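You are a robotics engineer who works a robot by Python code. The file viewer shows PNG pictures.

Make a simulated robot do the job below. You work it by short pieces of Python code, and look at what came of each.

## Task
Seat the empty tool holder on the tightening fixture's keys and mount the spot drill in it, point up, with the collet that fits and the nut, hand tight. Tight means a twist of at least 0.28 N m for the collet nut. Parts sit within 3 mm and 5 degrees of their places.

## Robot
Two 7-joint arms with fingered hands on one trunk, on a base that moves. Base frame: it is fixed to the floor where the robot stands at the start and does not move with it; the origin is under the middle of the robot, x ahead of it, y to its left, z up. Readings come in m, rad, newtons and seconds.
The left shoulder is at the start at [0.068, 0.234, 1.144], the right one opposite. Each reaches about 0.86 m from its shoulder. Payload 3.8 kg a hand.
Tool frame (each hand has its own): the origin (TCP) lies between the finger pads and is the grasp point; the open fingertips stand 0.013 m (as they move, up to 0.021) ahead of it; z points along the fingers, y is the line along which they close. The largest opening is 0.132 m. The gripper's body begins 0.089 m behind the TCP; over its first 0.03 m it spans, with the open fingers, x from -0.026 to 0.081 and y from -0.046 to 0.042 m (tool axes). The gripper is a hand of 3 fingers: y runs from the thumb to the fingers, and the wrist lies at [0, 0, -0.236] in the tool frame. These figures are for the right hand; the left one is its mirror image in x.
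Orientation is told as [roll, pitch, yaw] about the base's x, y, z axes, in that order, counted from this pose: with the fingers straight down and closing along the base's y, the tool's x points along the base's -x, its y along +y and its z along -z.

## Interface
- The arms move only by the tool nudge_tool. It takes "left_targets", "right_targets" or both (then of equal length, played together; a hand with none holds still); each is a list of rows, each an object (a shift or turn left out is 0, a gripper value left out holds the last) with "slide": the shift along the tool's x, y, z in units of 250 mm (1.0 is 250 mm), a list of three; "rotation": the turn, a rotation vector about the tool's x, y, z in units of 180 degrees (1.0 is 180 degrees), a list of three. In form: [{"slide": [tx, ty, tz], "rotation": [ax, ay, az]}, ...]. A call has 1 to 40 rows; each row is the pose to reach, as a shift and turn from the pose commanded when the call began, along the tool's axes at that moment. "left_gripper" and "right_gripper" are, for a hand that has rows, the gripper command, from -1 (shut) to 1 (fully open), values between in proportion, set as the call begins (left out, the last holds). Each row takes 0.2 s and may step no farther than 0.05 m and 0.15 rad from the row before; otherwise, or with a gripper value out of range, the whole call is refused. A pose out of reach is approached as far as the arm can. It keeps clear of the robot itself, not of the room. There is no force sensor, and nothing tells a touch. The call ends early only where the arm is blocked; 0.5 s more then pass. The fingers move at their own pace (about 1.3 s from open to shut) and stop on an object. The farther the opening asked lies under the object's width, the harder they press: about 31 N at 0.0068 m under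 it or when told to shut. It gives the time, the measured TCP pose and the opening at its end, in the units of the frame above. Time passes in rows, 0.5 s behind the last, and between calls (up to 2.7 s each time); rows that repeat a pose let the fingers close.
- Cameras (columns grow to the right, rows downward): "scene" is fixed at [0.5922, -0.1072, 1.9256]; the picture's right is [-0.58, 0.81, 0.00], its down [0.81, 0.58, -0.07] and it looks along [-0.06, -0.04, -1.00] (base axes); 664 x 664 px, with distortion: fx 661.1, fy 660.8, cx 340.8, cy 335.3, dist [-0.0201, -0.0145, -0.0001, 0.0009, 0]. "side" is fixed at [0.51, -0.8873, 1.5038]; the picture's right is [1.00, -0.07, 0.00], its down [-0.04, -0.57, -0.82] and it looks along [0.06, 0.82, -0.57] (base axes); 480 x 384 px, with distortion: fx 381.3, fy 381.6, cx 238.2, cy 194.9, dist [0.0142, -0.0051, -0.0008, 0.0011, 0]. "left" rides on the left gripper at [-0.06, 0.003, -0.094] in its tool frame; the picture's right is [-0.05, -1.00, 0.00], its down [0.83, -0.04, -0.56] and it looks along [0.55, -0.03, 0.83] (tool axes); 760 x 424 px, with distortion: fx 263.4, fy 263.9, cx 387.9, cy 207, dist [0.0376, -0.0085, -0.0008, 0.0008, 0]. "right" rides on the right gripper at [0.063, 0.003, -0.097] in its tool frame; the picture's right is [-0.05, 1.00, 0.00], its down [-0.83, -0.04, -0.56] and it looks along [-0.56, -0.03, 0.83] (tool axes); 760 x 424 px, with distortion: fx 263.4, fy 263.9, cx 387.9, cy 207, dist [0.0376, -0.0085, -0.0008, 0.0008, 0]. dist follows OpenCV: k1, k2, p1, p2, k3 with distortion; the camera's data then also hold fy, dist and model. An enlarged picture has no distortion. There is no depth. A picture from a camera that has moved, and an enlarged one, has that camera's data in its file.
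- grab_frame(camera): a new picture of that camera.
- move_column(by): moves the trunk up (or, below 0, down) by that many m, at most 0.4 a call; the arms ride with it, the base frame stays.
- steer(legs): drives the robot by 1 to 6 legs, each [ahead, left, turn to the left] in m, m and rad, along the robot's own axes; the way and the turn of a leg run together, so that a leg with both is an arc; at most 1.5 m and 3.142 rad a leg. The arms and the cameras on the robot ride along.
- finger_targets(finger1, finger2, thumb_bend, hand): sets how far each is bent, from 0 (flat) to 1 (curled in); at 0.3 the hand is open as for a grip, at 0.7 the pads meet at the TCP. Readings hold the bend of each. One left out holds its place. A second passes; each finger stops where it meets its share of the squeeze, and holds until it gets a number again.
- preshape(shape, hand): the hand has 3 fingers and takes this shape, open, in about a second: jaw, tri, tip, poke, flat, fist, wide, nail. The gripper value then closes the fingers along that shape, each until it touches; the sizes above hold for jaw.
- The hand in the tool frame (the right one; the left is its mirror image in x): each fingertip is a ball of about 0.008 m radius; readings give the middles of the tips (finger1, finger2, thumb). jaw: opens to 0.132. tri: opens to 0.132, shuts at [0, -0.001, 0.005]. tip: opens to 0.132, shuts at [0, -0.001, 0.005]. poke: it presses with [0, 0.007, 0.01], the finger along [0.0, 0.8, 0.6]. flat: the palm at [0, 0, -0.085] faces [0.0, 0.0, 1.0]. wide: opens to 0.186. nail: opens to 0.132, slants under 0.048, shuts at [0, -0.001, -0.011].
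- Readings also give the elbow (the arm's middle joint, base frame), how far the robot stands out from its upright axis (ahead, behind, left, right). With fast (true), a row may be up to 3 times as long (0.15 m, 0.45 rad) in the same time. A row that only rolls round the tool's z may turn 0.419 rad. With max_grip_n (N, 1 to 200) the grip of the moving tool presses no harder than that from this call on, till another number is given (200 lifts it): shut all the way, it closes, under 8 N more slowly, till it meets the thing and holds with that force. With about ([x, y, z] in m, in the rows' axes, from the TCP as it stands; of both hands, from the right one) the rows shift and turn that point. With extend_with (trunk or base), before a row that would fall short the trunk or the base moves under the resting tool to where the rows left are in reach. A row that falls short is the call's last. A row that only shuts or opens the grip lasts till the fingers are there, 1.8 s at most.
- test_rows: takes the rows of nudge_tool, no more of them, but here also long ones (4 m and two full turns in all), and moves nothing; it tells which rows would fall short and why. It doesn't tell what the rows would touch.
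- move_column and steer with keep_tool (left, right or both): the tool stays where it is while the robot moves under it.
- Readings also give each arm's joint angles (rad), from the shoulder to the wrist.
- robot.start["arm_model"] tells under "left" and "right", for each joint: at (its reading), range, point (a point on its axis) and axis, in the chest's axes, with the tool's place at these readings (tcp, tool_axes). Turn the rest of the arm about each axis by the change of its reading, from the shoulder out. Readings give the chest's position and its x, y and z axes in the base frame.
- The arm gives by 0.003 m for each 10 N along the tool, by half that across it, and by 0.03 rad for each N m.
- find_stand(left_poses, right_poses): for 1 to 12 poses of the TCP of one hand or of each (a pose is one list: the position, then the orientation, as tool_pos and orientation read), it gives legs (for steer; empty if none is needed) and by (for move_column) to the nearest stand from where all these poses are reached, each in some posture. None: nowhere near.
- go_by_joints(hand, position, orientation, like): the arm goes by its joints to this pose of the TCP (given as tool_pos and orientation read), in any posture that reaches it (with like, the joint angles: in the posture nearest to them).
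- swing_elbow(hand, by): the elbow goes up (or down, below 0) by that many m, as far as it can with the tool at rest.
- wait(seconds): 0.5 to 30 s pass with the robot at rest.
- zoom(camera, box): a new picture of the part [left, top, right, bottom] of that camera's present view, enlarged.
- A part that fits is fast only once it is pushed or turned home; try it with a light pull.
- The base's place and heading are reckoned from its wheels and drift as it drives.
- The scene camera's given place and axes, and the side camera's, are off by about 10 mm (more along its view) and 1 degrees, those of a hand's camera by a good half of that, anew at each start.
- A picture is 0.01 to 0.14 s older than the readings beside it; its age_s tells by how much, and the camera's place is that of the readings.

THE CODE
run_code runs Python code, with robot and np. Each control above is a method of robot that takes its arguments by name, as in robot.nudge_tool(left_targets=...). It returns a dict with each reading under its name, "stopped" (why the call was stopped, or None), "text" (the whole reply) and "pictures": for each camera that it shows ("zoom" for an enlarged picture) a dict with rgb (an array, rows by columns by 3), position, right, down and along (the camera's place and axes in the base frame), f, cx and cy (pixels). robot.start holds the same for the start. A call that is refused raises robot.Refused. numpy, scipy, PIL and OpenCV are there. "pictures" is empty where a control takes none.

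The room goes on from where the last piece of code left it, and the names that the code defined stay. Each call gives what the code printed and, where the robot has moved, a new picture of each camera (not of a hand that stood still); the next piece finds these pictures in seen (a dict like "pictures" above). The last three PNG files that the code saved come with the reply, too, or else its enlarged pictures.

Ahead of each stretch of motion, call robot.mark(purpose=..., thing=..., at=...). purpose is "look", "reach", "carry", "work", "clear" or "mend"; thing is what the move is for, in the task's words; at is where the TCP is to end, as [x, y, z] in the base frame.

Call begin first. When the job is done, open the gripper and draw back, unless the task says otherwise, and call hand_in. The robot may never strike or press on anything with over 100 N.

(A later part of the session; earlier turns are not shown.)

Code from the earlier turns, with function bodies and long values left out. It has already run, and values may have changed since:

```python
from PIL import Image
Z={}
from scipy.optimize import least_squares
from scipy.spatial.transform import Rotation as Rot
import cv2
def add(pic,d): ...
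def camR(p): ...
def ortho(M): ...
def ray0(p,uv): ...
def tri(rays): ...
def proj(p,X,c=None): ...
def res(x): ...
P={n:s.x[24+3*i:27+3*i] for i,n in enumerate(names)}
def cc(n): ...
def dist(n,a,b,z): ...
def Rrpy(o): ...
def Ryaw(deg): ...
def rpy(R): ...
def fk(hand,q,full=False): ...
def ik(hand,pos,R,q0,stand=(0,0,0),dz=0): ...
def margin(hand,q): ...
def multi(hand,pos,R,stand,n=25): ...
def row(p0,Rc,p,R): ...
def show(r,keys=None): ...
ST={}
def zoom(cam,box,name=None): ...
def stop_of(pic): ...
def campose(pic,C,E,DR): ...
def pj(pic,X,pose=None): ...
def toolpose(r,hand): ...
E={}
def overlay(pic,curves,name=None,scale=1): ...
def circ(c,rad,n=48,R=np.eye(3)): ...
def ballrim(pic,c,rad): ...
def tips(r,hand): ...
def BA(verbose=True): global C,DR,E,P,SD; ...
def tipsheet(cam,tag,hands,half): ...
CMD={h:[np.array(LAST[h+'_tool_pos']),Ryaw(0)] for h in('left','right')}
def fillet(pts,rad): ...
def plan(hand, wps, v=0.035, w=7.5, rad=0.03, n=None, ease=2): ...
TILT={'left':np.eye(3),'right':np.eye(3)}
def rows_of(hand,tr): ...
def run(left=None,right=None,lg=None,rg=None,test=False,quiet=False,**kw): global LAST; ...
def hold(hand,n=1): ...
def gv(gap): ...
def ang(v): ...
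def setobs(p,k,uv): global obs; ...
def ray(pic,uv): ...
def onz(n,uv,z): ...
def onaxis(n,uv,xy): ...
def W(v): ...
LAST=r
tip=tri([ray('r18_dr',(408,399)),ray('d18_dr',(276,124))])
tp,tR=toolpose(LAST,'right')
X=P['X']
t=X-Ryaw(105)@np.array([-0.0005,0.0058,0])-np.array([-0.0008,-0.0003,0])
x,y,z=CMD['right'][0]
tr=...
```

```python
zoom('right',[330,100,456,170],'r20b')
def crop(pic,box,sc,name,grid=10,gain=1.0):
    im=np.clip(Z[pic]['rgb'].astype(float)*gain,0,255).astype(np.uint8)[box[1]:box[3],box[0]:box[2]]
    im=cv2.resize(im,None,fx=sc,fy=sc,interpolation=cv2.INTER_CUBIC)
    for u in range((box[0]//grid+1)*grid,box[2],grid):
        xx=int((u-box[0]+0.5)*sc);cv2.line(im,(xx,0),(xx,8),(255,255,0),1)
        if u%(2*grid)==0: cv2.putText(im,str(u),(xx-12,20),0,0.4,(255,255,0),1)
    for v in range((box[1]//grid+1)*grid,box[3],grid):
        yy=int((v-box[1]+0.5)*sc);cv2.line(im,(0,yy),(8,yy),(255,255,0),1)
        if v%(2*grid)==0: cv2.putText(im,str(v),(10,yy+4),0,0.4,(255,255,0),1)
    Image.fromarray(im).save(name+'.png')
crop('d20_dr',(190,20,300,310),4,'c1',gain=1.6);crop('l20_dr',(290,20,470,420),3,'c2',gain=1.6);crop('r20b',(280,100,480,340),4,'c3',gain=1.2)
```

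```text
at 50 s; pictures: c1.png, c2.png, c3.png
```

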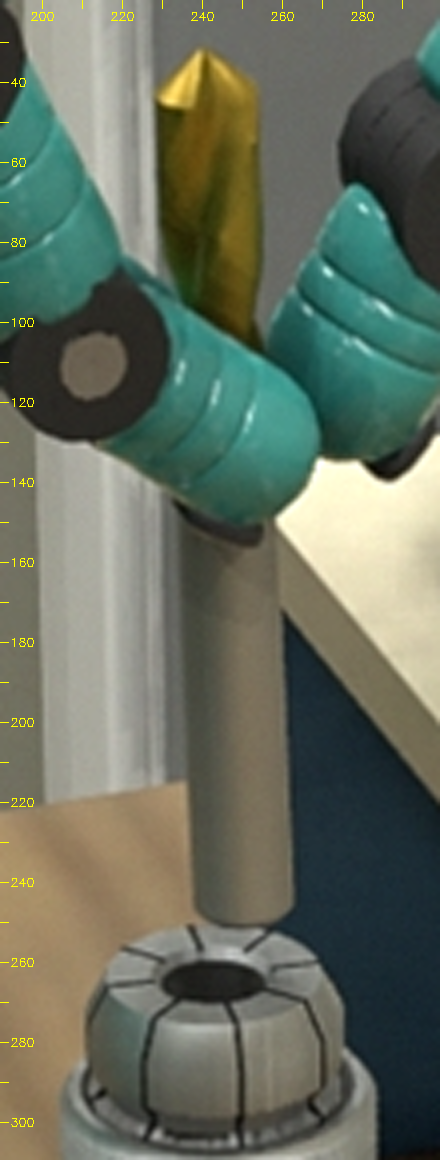

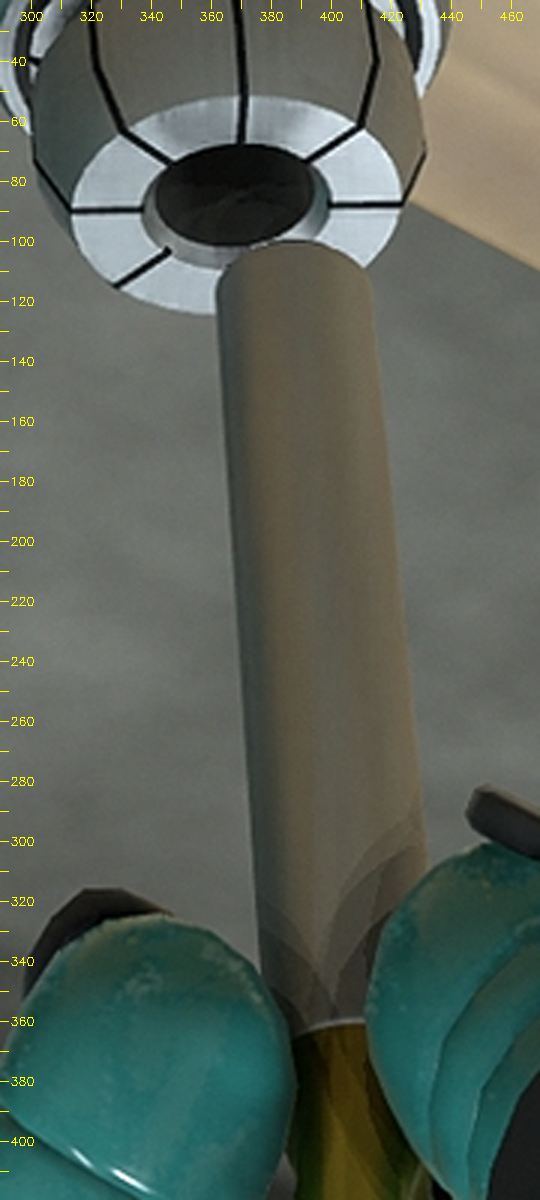

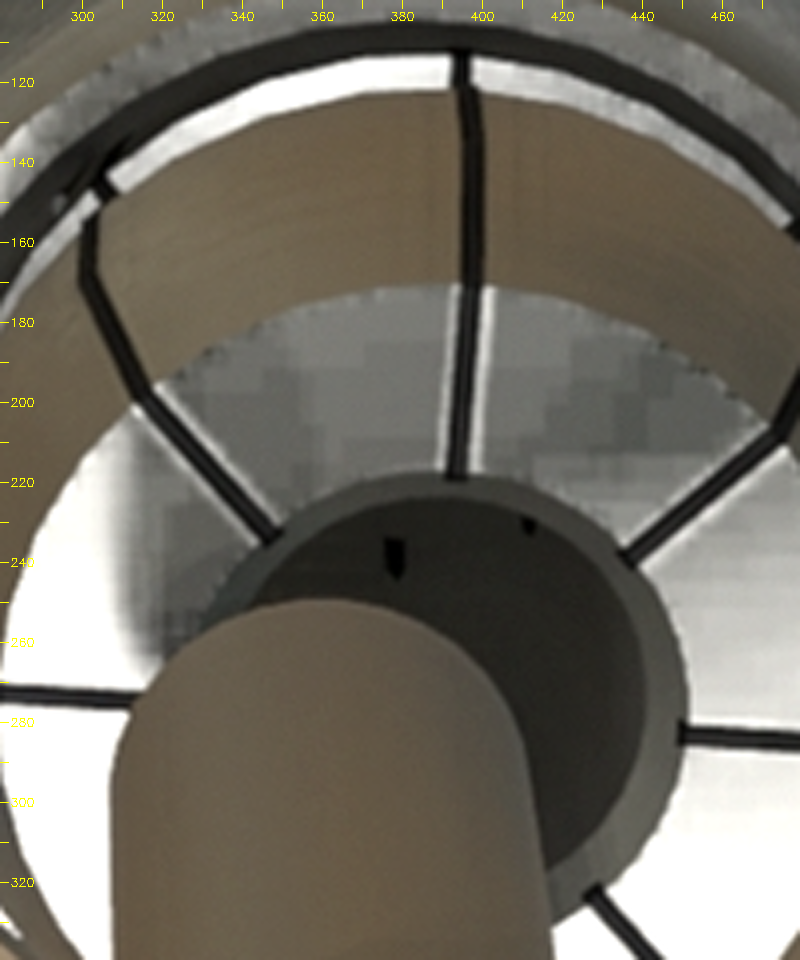

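```python
add('s_col',dict(Z1=(339.5,328.5)));add('d20_dr',dict(Z1=(243,263.2)));add('l20_dr',dict(Z1=(368.5,88.5)));add('r20b',dict(Z1=(390,278.5)));add('r20_dr',dict(RB=(116,122)))
_st=stop_of
def stop_of(pic):
    t=pic.split('_')[0].rstrip('bc'); return t if t[0] in 'lr' else None
BA(False);Z1=P['Z1'];print('collet top',Z1,Z1-P['X'],E['r20'],E['l20'])
def fit_drill(refs,rims,mids,tips_,x0):
    off={p:np.array(uv)-pj(p,Z1) for p,uv in refs.items()}
    def f(x):
        b=x[:3];a=np.array([x[3],x[4],1.]);a/=np.linalg.norm(a);r=[]
        Rr=Rot.from_rotvec(np.cross([0,0,1],a)).as_matrix()
        for p,(uc,vext,sgn) in rims.items():
            pts=np.vstack([pj(p,circ(b,0.0045,90,Rr)),pj(p,circ(b+a*0.0005,0.005,90,Rr))])+off[p]
            r+=[(pts[:,0].min()+pts[:,0].max())/2-uc,(pts[:,1].max() if sgn>0 else pts[:,1].min())-vext]
        for p,uv in mids:
            l=pj(p,np.array([b,b+a*0.05]))+off.get(p,0);dv=l[1]-l[0];dv/=np.linalg.norm(dv);w=np.array(uv)-l[0];r.append(dv[0]*w[1]-dv[1]*w[0])
        for p,uv in tips_: r+=list((pj(p,b+a*x[5])+off.get(p,0)-uv)*0.7)
        return np.array(r)
    s=least_squares(f,x0,x_scale=0.001,diff_step=None);J=s.jac
    print('bottom - mouth (mm)',(s.x[:3]-Z1)*1000,'lean deg',np.degrees(s.x[3:5]),'len',s.x[5]);print('res',np.round(s.fun,1),'sd',np.sqrt(np.diag(np.linalg.pinv(J.T@J)))*0.7)
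    return s.x
xd=fit_drill({'d20_dr':(243,263.2),'l20_dr':(368.5,88.5),'r20b':(390,278.5)},{'d20_dr':(249.8,250.7,1),'l20_dr':(388,99.7,-1),'r20b':(360,249,-1)},
 [('d20_dr',(246.8,165)),('l20_dr',(402,300))],[('d20_dr',(240.5,31.5)),('r20_dr',(404,400))],np.array(list(Z1+[0.003,0,0.006])+[0,0,0.089]))
tp,tR=toolpose(LAST,'right');print('bottom in tool',tR.T@(xd[:3]-tp-E['r20'][:3]))
```

```text
collet top [ 0.5642 -0.066   1.0759] [-0.0001 -0.0004  0.0127] [ 0.     -0.0006 -0.0002 -0.0008 -0.0002 -0.0001] [ 0.      0.0001 -0.0001  0.0002 -0.0001 -0.    ]
bottom - mouth (mm) [ 3.2072 -0.3632  7.6186] lean deg [-1.7675  2.1852] len 0.08810170602803288
res [ 1.   0.3 -0.2  0.1  0.2  0.1 -0.2  0.2  0.1  0.6  0.1  0.2] sd [0.0001 0.0001 0.0001 0.0017 0.0044 0.0004]
bottom in tool [0.0016 0.003  0.0586]
at 50 s; pictures: none, as the robot has not moved
```

```python
def correct(xd,dz,st,gain=1.0,lean=True):
    tp,tR=toolpose(LAST,'right');p=tp+E.get(st,np.zeros(6))[:3]
    Rc=Rot.from_rotvec(np.array([xd[4],-xd[3],0])*gain*lean).as_matrix()
    pn=Z1+[0,0,dz]+Rc@(p-xd[:3]);return Rc,pn-p
Rc,dp=correct(xd,0.003,'r20',0.9);print(dp)
TILT['right']=Rc@TILT['right']
p0=CMD['right'][0].copy()
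run(right=np.array([list(p0+dp*np.array([s,s,sz]))+[105] for s,sz in((0.5,0.1),(0.9,0.5),(1,0.9),(1,1))]))
def shots(n):
    zoom('right',[320,110,460,280],f'r{n}_dr');zoom('side',[195,100,275,164],f'd{n}_dr');zoom('left',[352,285,478,355],f'l{n}_dr');zoom('right',[330,100,456,170],f'r{n}b')
    crop(f'd{n}_dr',(190,20,300,310),4,'c1',gain=1.6);crop(f'l{n}_dr',(290,20,470,420),3,'c2',gain=1.6);crop(f'r{n}b',(260,120,480,360),4,'c3',gain=1.2)
shots(21)
```

```text
[-0.0016 -0.0016 -0.0047]
right cmd [ 0.5693 -0.0661  1.1363] 105.0 meas [0.5703, -0.0657, 1.136] [  1.09  -2.41 104.97] gap 0.0046 tips [[0.0126, 0.0078, 0.0038], [-0.012, 0.0108, 0.0065], [-0.0007, -0.008, 0.0045]] bend [0.7, 0.69, 0.7] q [2.656, 0.881, -1.73, 1.627, -0.789, 1.506, 0.916]
stopped: None clock 51.3
at 51 s; pictures: scene, right, side, c1.png, c2.png, c3.png
```

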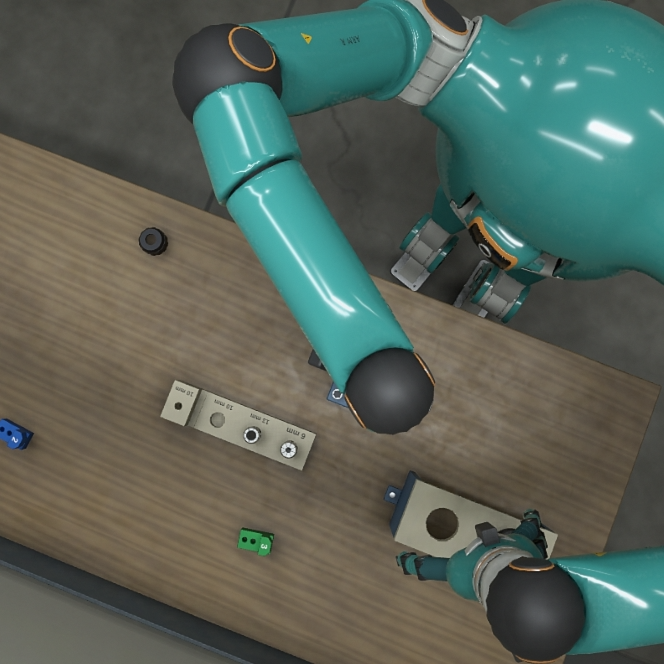

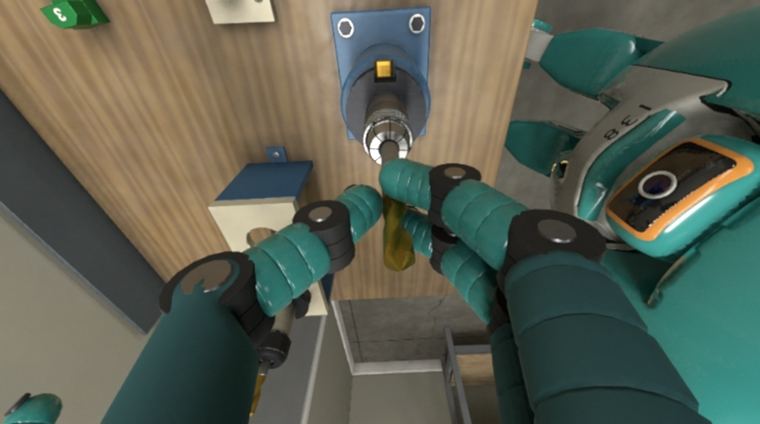

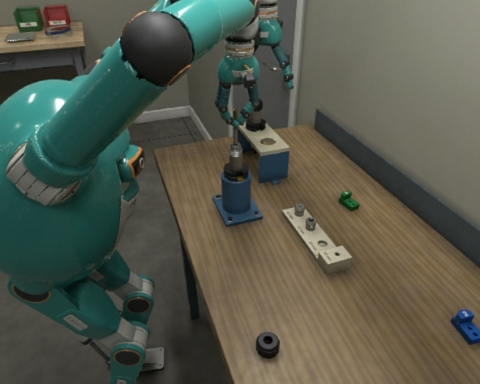

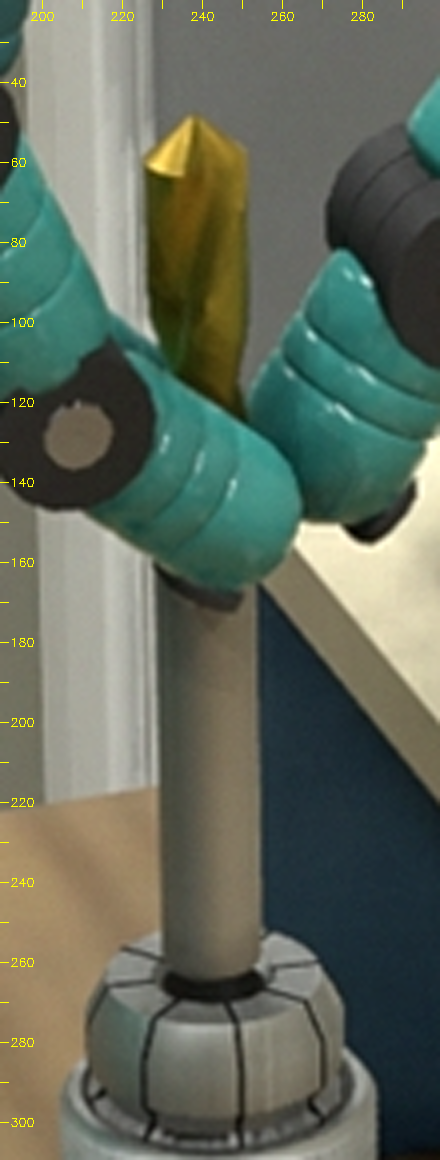

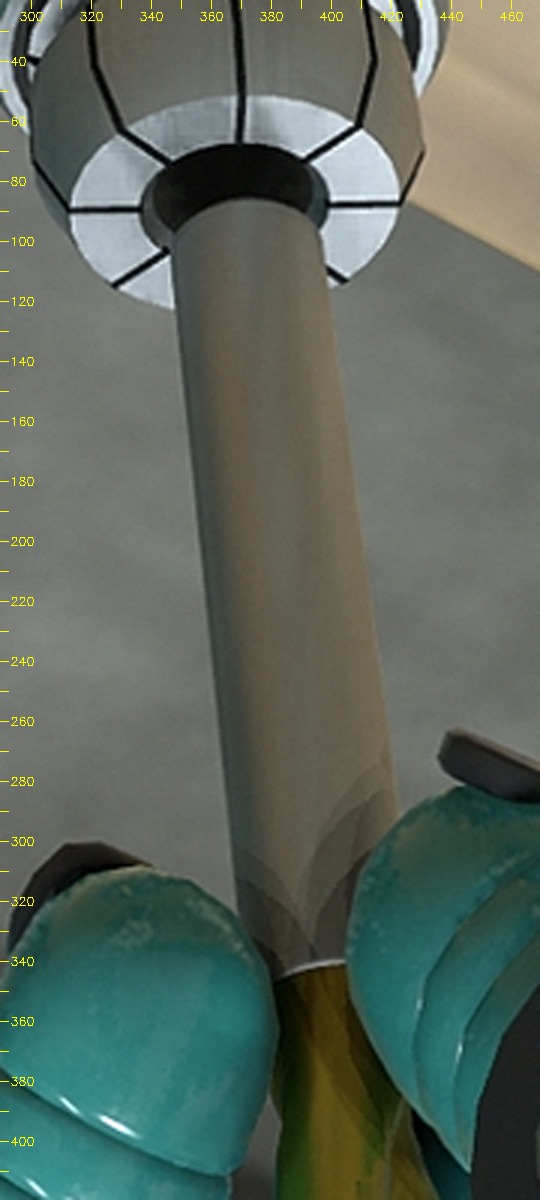

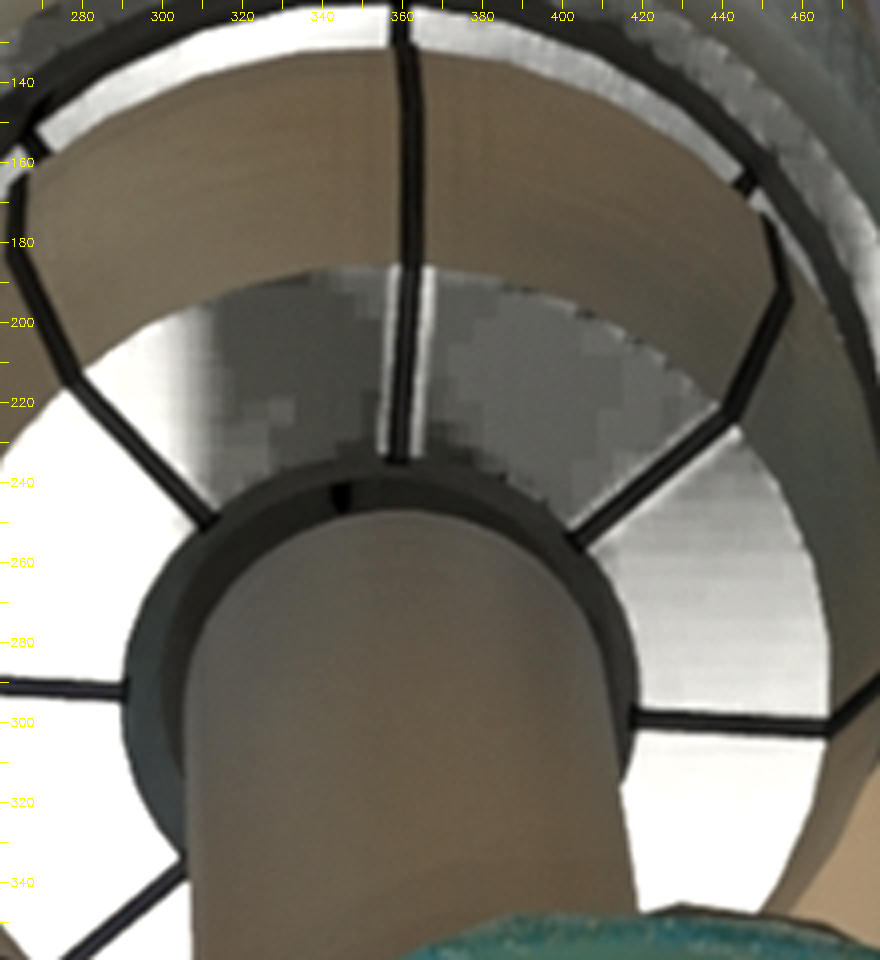

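```python
xd=fit_drill({'d21_dr':(243,263.2),'l21_dr':(368.2,88.3),'r21b':(354.5,295.5)},{'d21_dr':(242.1,265.5,1),'l21_dr':(372.3,85.5,-1),'r21b':(358.8,246.7,-1)},
 [('d21_dr',(241.2,180)),('l21_dr',(393,280))],[('d21_dr',(238.3,48))],np.array(list(Z1+[0.0,0,0.003])+[0,0,0.089]))
print(np.array((354.5,295.5))-pj('r21b',Z1))
```

```text
bottom - mouth (mm) [-0.0978 -1.0531  2.1597] lean deg [-0.4378 -0.0533] len 0.08898659616317779
res [ 0.7 -0.6 -0.1 -0.3  0.2 -0.1  0.1  0.1 -0.1  0. ] sd [0.0001 0.0001 0.0001 0.0042 0.0113 0.0006]
[-20.7286  -4.397 ]
at 51 s; pictures: none, as the robot has not moved
```

```python
p0=CMD['right'][0].copy()
run(right=np.array([list(p0+np.array([0.0001,0.001,dz]))+[105] for dz in(0,-0.001,-0.003,-0.006,-0.009,-0.0105)]))
shots(22)
```

```text
right cmd [ 0.5694 -0.0651  1.1258] 105.0 meas [0.5684, -0.0649, 1.126] [  1.2   -2.41 104.97] gap 0.0046 tips [[0.0126, 0.0078, 0.0038], [-0.012, 0.0108, 0.0065], [-0.0007, -0.008, 0.0045]] bend [0.7, 0.69, 0.7] q [2.642, 0.878, -1.733, 1.646, -0.801, 1.482, 0.927]
stopped: None clock 52.7
at 53 s; pictures: scene, right, side, c1.png, c2.png, c3.png
```

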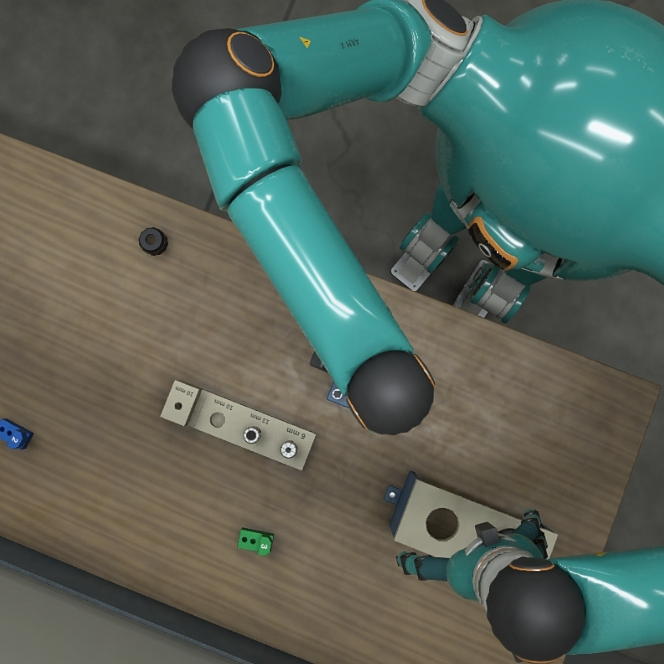

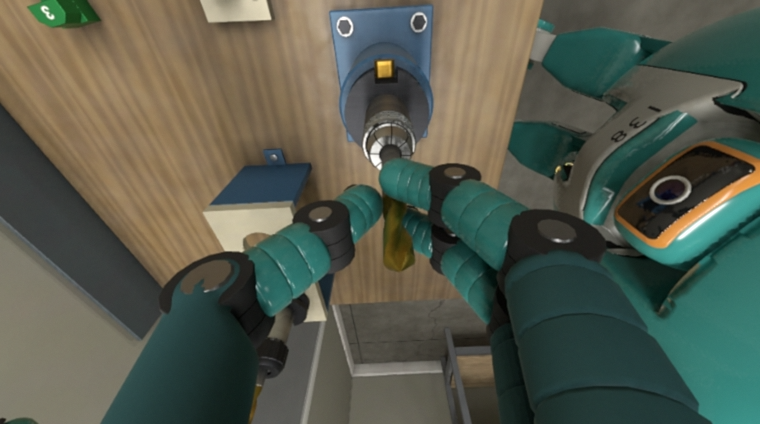

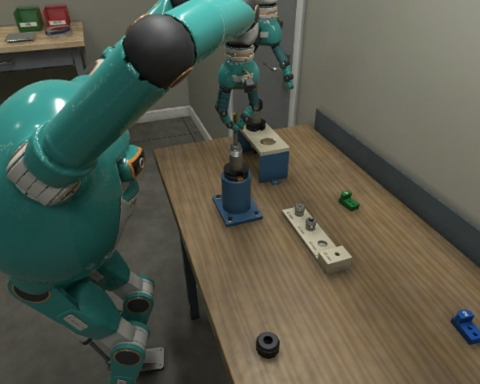

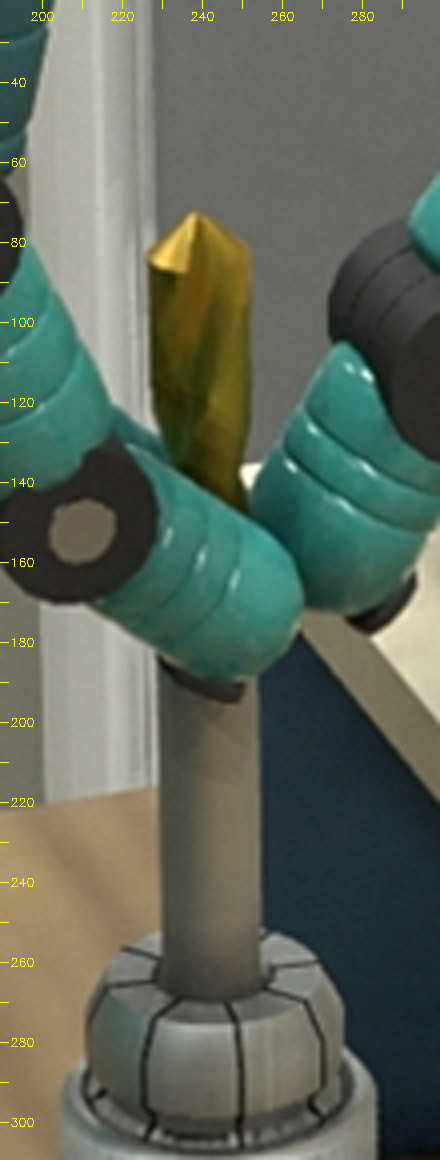

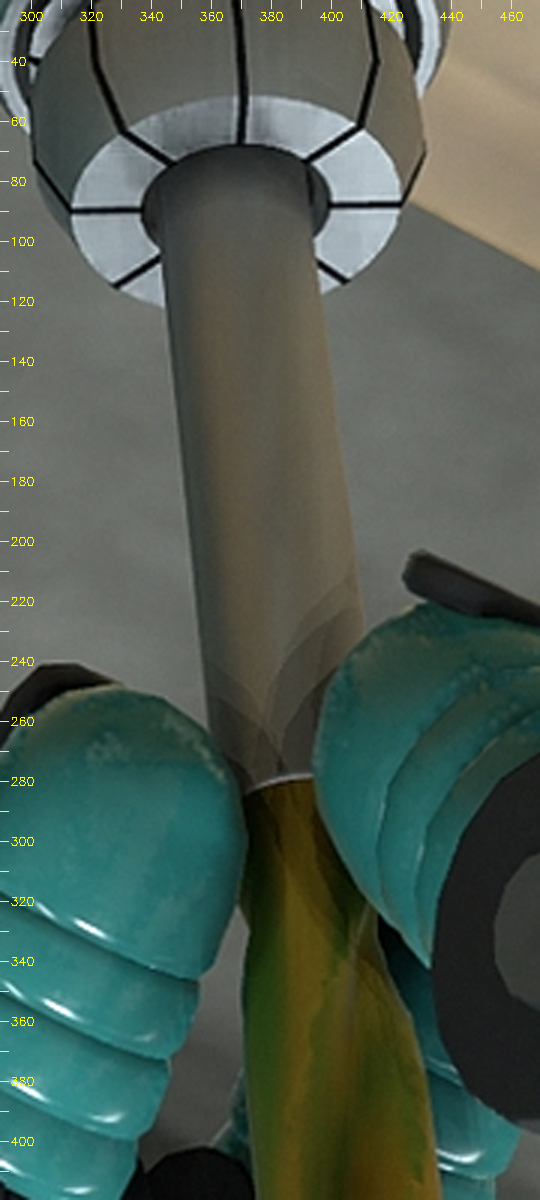

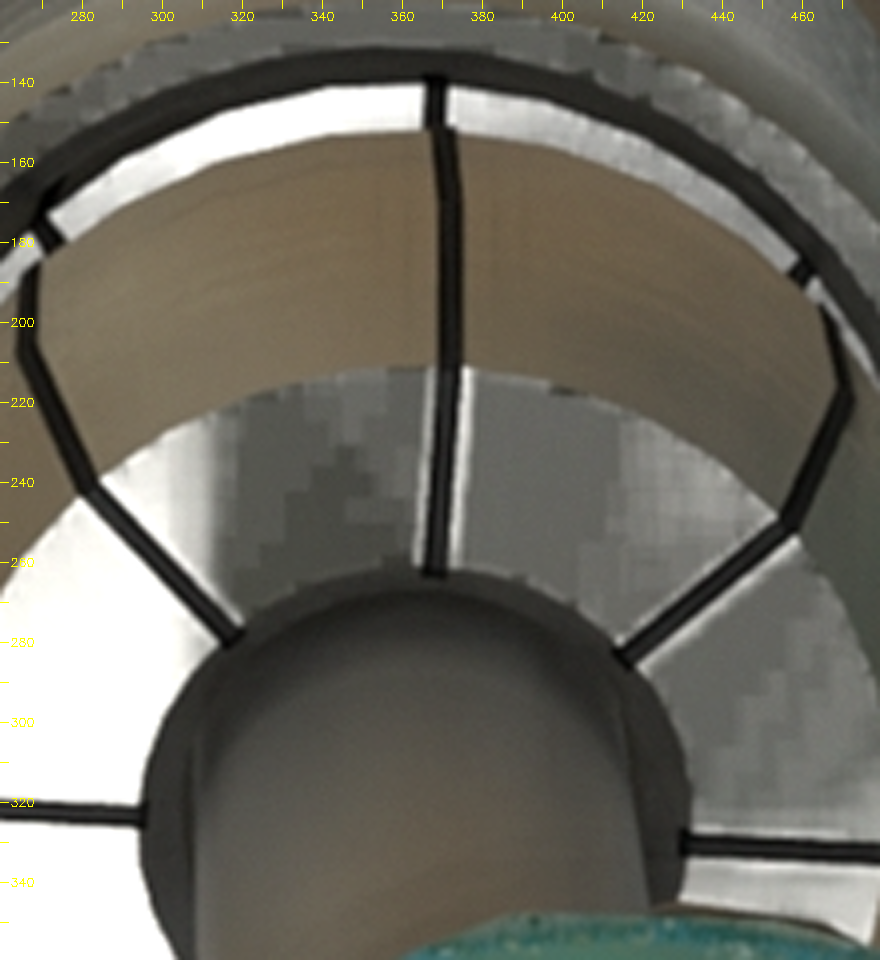

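```python
p0=CMD['right'][0].copy()
run(right=np.array([list(p0+np.array([0.0002,0.0,dz]))+[105] for dz in(-0.002,-0.006,-0.011,-0.016,-0.020,-0.0235,-0.0255,-0.0265)]))
zoom('right',[320,110,460,280],'r23_dr');zoom('side',[195,100,275,164],'d23_dr');zoom('left',[352,285,478,355],'l23_dr')
```

```text
right cmd [ 0.5696 -0.0651  1.0993] 105.0 meas [0.5704, -0.0645, 1.0996] [  1.09  -2.41 104.97] gap 0.0045 tips [[0.0126, 0.0078, 0.0038], [-0.012, 0.0108, 0.0065], [-0.0007, -0.008, 0.0045]] bend [0.7, 0.69, 0.7] q [2.609, 0.881, -1.745, 1.7, -0.834, 1.424, 0.949]
stopped: None clock 54.5
at 55 s; pictures: scene, right, side, r23_dr.png, d23_dr.png, l23_dr.png
```

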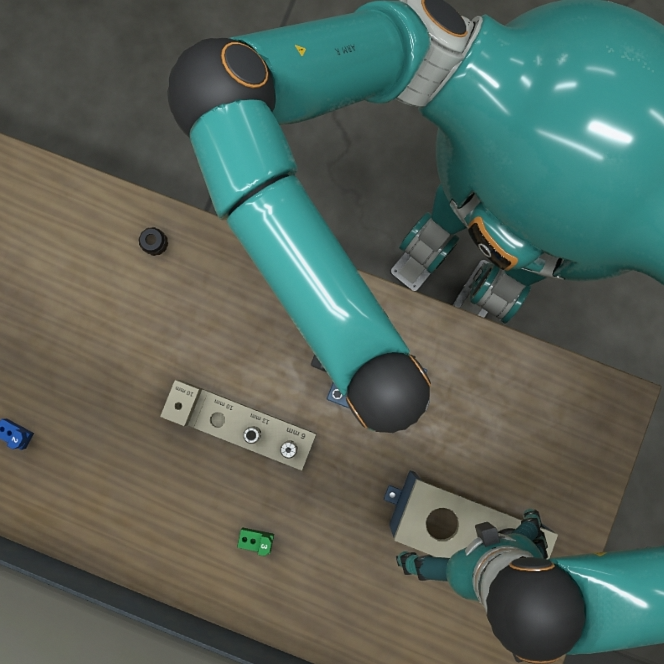

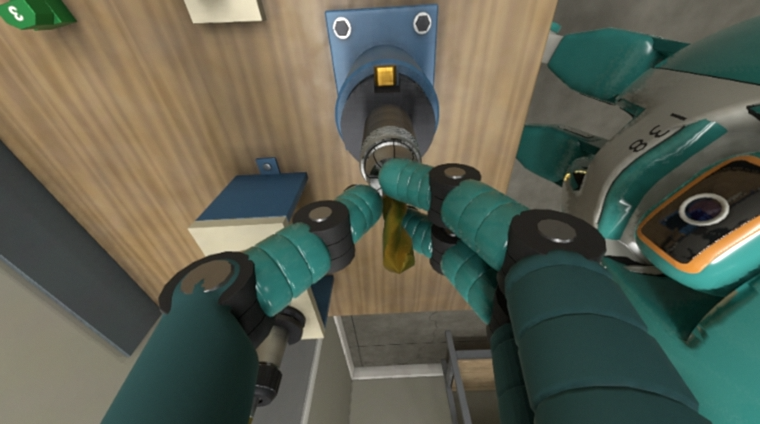

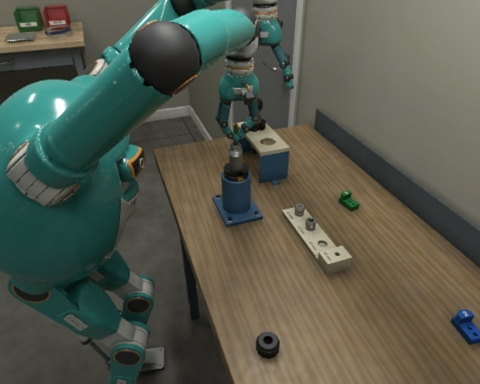

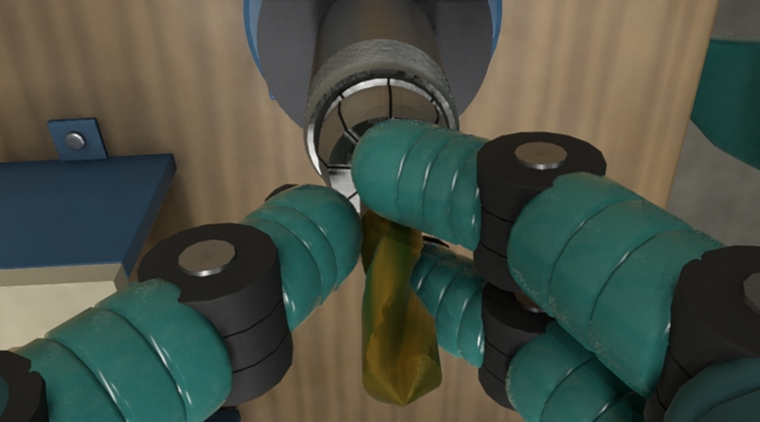

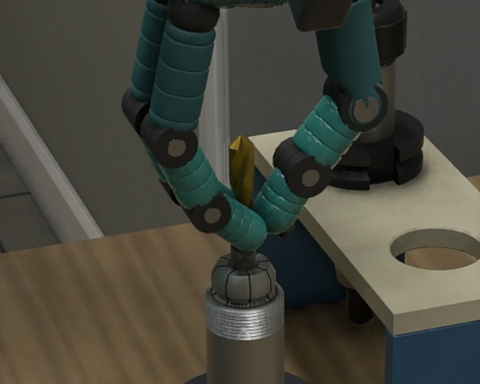

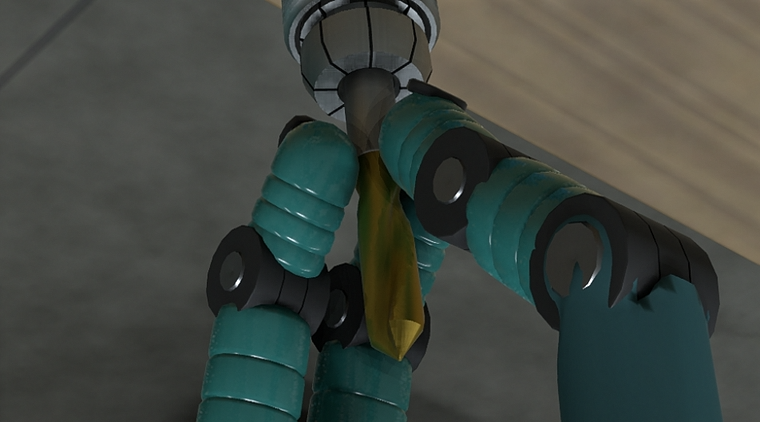

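```python
tip=tri([ray('d23_dr',(241,136)),ray('l23_dr',(400,361))]);print('tip over rim',tip-P['X'],'loaded holder',P['D2'][2]-P['H'][2])
x,y,z=CMD['right'][0]
robot.mark(purpose='clear',thing='spot drill',at=[float(x),float(y),1.165])
run(right=np.array([[x,y,zz,105] for zz in(z,z,z,z+0.005,z+0.02,z+0.043,1.163)]),rg=gv(0.066),max_grip_n=200)
zoom('side',[195,100,275,164],'d24_dr');zoom('left',[352,285,478,355],'l24_dr')
N=P['N'];print(N)
TILT_OLD=TILT['right'].copy();TILT['right']=np.eye(3)
g=N-Ryaw(195)@np.array([0,0.0012,0])-np.array([0.0005,-0.0005,0]);g[2]=0.925
tr=plan('right',[[0.575,-0.17,1.17,125],[g[0],g[1],1.0,195],[g[0],g[1],g[2],195]],v=0.038,rad=[0.05,0.05],ease=3);print(tr)
run(right=tr,test=True)
```

```text
tip over rim [-0.0005 -0.0004  0.0676] loaded holder 0.0683185610185717
right cmd [ 0.5696 -0.0651  1.163 ] 105.0 meas [0.5704, -0.0651, 1.1624] [  1.09  -2.41 104.97] gap 0.0658 tips [[0.012, 0.0406, 0.0046], [-0.0129, 0.0406, 0.0062], [0.0001, -0.042, 0.0039]] bend [0.5, 0.5, 0.5] q [2.693, 0.867, -1.721, 1.553, -0.757, 1.573, 0.892]
stopped: None clock 57.6
[ 0.5904 -0.4837  0.9046]
[[  0.5699  -0.0713   1.1634 106.1904]
 [  0.5709  -0.0901   1.1647 109.7617]
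 [  0.5725  -0.1213   1.1667 115.7156]
 [  0.5744  -0.1586   1.165  123.0614]
 [  0.5761  -0.1941   1.1553 130.4818]
 [  0.5777  -0.2275   1.1387 137.8939]
 [  0.5792  -0.2605   1.1207 145.2941]
 [  0.5808  -0.2935   1.1027 152.6943]
 [  0.5823  -0.3264   1.0848 160.0945]
 [  0.5838  -0.3594   1.0668 167.4947]
 [  0.5854  -0.3924   1.0488 174.8949]
 [  0.5869  -0.4254   1.0309 182.2952]
 [  0.5884  -0.4573   1.0111 189.4438]
 [  0.5894  -0.479    0.9811 194.3246]
 [  0.5895  -0.482    0.9501 195.    ]
 [  0.5895  -0.482    0.9313 195.    ]
 [  0.5895  -0.482    0.925  195.    ]]
every row is in reach
right fingertips at the last pose, as now bent (base frame): [[0.612, -0.519, 0.92], [0.589, -0.525, 0.919], [0.579, -0.441, 0.921]]
at 58 s; pictures: scene, right, side, d24_dr.png, l24_dr.png
```

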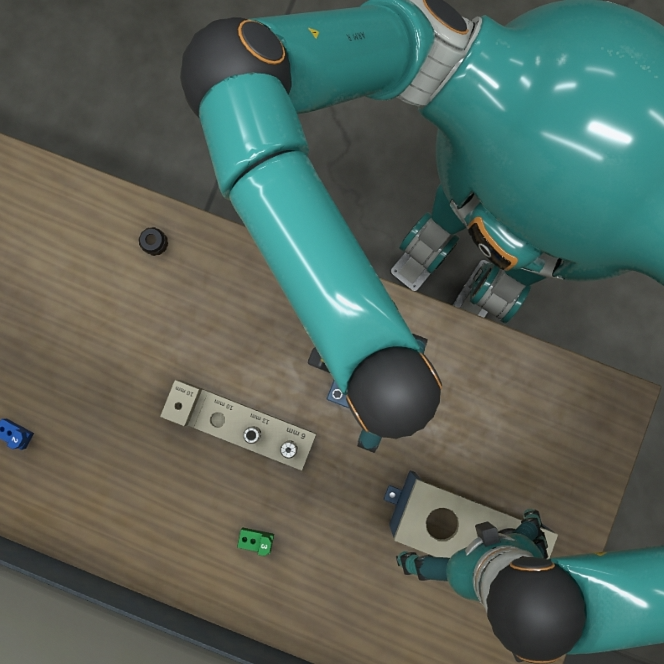

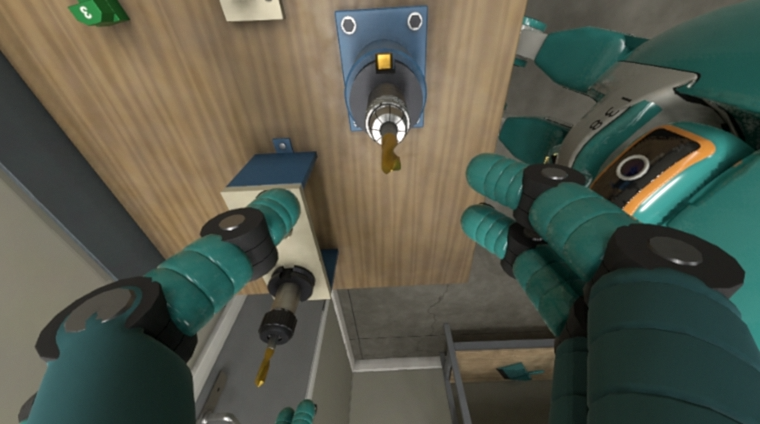

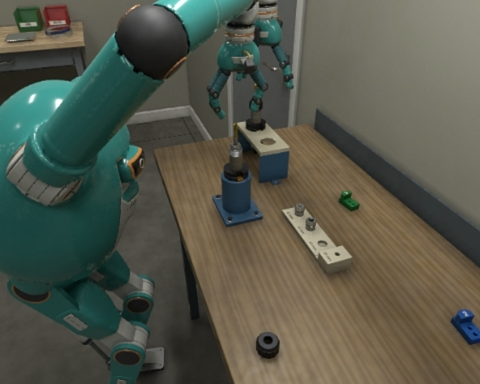

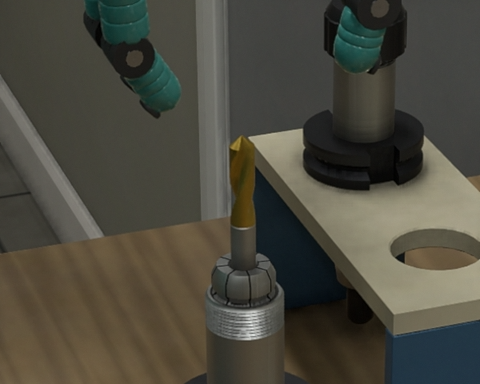

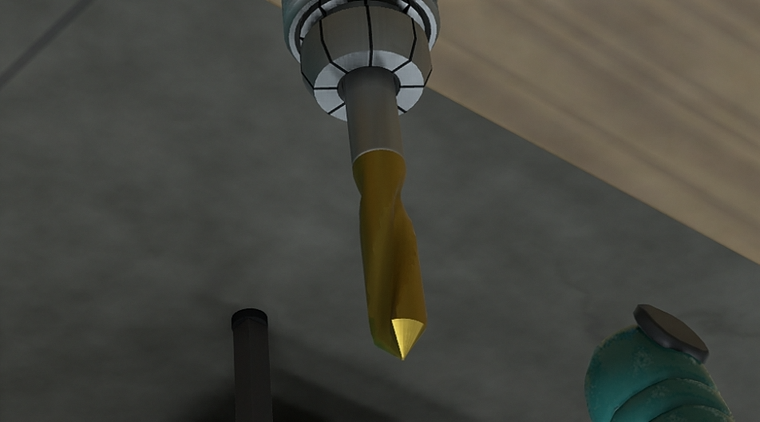

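```python
print('bench',onaxis('r13_dr',(289,40),P['P2']),onaxis('r13_dr',(504,30),P['P1']),onaxis('d_tray',(282,359),P['P1']))
zb=onaxis('d_tray',(282,359),P['P1'])[0]
g[2]=N[2]-0.011+0.005+0.0004;print(g,zb)
assert g[2]-0.017>zb
tr=plan('right',[[0.575,-0.17,1.17,125],[g[0],g[1],1.0,195],[g[0],g[1],g[2],195]],v=0.038,rad=[0.05,0.05],ease=3.5)
robot.mark(purpose='reach',thing='collet nut',at=[float(v) for v in g])
run(right=tr)
zoom('right',[260,125,520,285],'r25_nut');zoom('side',[225,310,315,382],'d25_nut');
tp,tR=toolpose(LAST,'right');print('nut top in tool',tR.T@(N-tp),pj('r25_nut',N))
```

```text
bench (np.float64(0.879455340700674), np.float64(0.0005014901139362159)) (np.float64(0.8797975446714746), np.float64(0.0004958018569580135)) (np.float64(0.8818818543302384), np.float64(0.001944221686085377))
[ 0.5895 -0.482   0.899 ] 0.8818818543302384
right cmd [ 0.5895 -0.482   0.899 ] 195.0 meas [0.5892, -0.4811, 0.8989] [   0.17    0.29 -164.9 ] gap 0.0658 tips [[0.012, 0.0406, 0.0046], [-0.0129, 0.0406, 0.0062], [0.0001, -0.042, 0.0039]] bend [0.5, 0.5, 0.5] q [1.988, 1.759, -1.836, 1.834, -1.353, 1.257, -1.415]
stopped: None clock 61.9
nut top in tool [ 0.0005  0.0028 -0.0057] [379.9178 248.4486]
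at 62 s; pictures: scene, right, side, r25_nut.png, d25_nut.png
```

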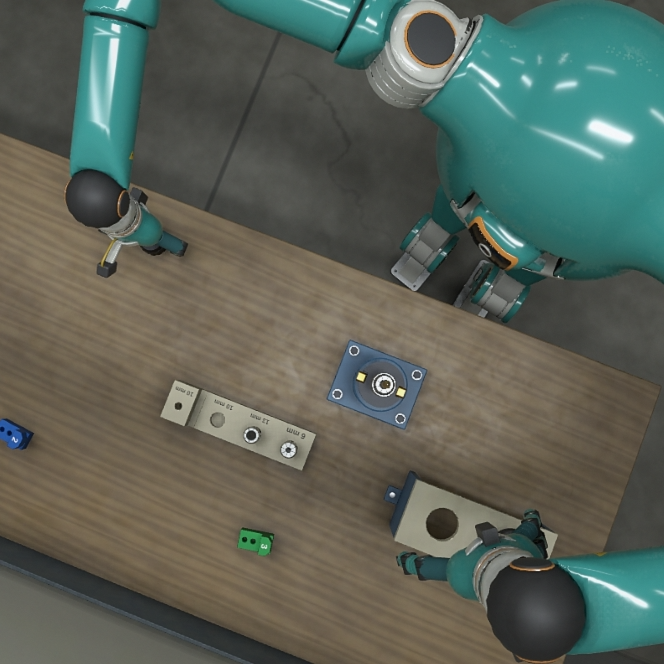

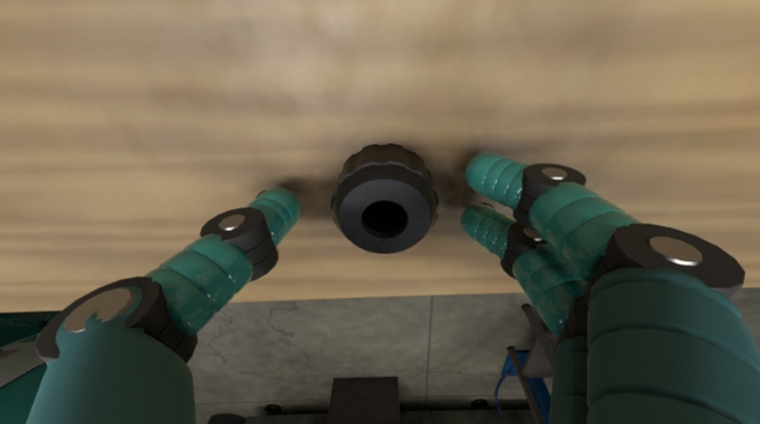

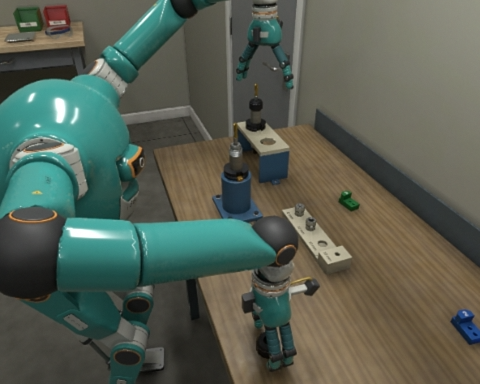

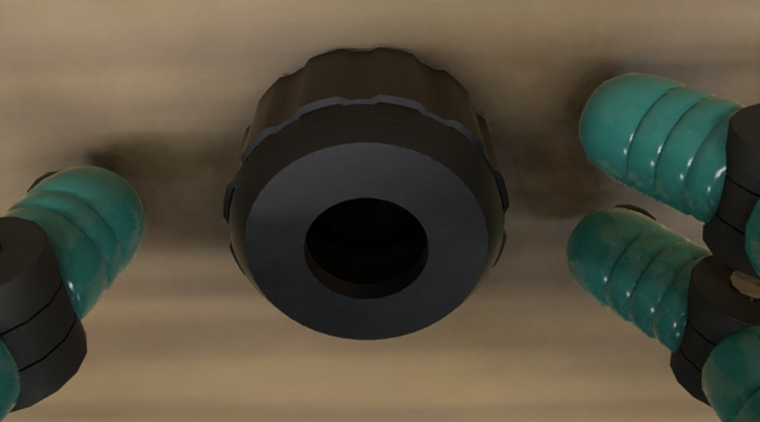

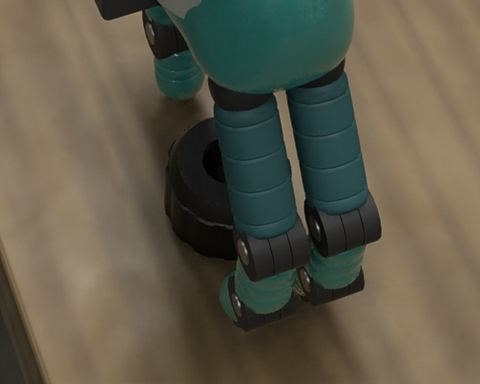

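```python
run(right=hold('right',1),rg=-1)
zoom('right',[260,125,520,285],'r26_nut');
x,y,z=CMD['right'][0]
t=P['X']-Ryaw(322)@np.array([0,0.0015,0])
tr=plan('right',[[x,y+0.005,0.97,200],[0.575,-0.22,1.172,270],[t[0],t[1],1.172,316],[t[0],t[1],1.158,322]],v=0.034,w=7.5,rad=[0.05,0.07,0.02],ease=3);print(tr)
run(right=tr,test=True)
```

```text
right cmd [ 0.5895 -0.482   0.899 ] 195.0 meas [0.5892, -0.4812, 0.8987] [   0.17    0.29 -164.95] gap 0.0337 tips [[0.0122, 0.0259, 0.0053], [-0.012, 0.0253, 0.005], [0.0, -0.0245, 0.0039]] bend [0.6, 0.6, 0.6] q [1.988, 1.759, -1.836, 1.834, -1.353, 1.258, -1.415]
stopped: None clock 63.6
[[  0.5895  -0.4816   0.9045 195.3868]
 [  0.5895  -0.4805   0.921  196.5471]
 [  0.5895  -0.4771   0.9482 198.803 ]
 [  0.5887  -0.4619   0.9773 203.8804]
 [  0.5874  -0.4384   1.0003 210.5233]
 [  0.5859  -0.4125   1.0207 217.5832]
 [  0.5844  -0.3865   1.0411 224.6453]
 [  0.583   -0.3606   1.0615 231.7073]
 [  0.5815  -0.3347   1.0819 238.7693]
 [  0.58    -0.3087   1.1023 245.8313]
 [  0.5786  -0.2828   1.1226 252.8933]
 [  0.577   -0.2566   1.1417 260.0998]
 [  0.5754  -0.2307   1.1555 267.3822]
 [  0.5737  -0.2054   1.1645 274.6646]
 [  0.5719  -0.1805   1.1698 281.9469]
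 [  0.5701  -0.156    1.1718 289.2293]
 [  0.5683  -0.1317   1.172  296.5117]
 [  0.5665  -0.1075   1.172  303.7941]
 [  0.5646  -0.0833   1.1719 311.0764]
 [  0.5635  -0.0683   1.1683 317.1451]
 [  0.5634  -0.0669   1.1608 320.7863]
 [  0.5634  -0.0669   1.158  322.    ]]
every row is in reach
right fingertips at the last pose, as now bent (base frame): [[0.569, -0.04, 1.153], [0.588, -0.054, 1.153], [0.548, -0.086, 1.154]]
at 64 s; pictures: scene, right, side, r26_nut.png
```

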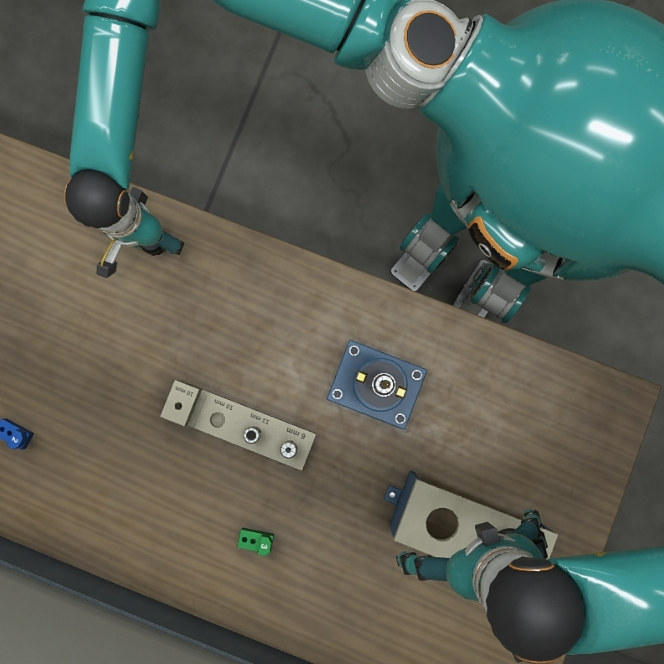

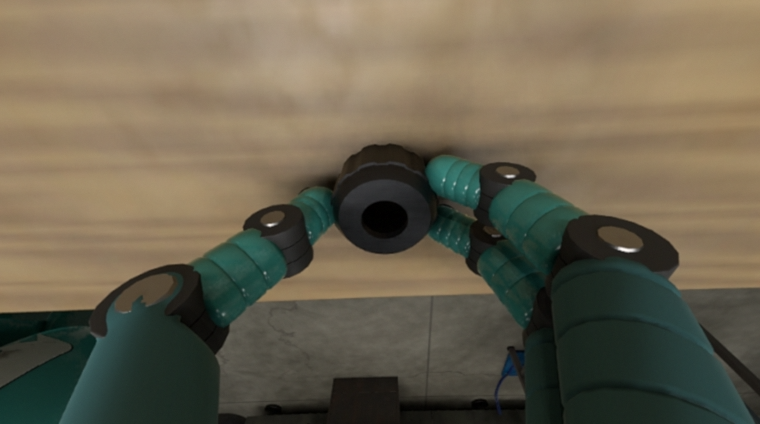

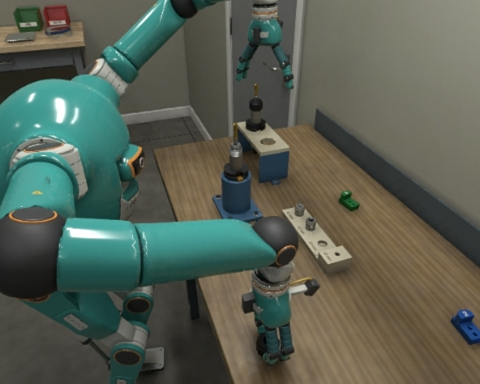

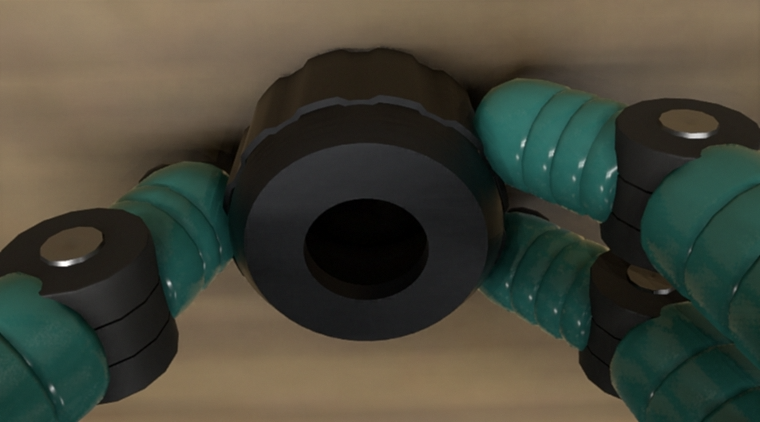

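```python
robot.mark(purpose='carry',thing='collet nut',at=[float(t[0]),float(t[1]),1.082])
run(right=np.vstack([tr,tr[-1:]]))
zoom('right',[260,60,520,285],'r27_nut');zoom('side',[190,85,280,170],'d27_nut');zoom('left',[332,260,498,400],'l27_nut')
```

```text
right cmd [ 0.5634 -0.0669  1.158 ] 322.0 meas [0.5654, -0.0666, 1.1569] [ -0.06   0.34 -37.87] gap 0.0341 tips [[0.0122, 0.0259, 0.0053], [-0.012, 0.0253, 0.005], [0.0003, -0.0251, 0.0035]] bend [0.6, 0.6, 0.6] q [2.443, 0.857, -1.337, 1.599, -0.984, 1.756, -2.702]
stopped: None clock 68.3
at 68 s; pictures: scene, right, side, r27_nut.png, d27_nut.png, l27_nut.png
```

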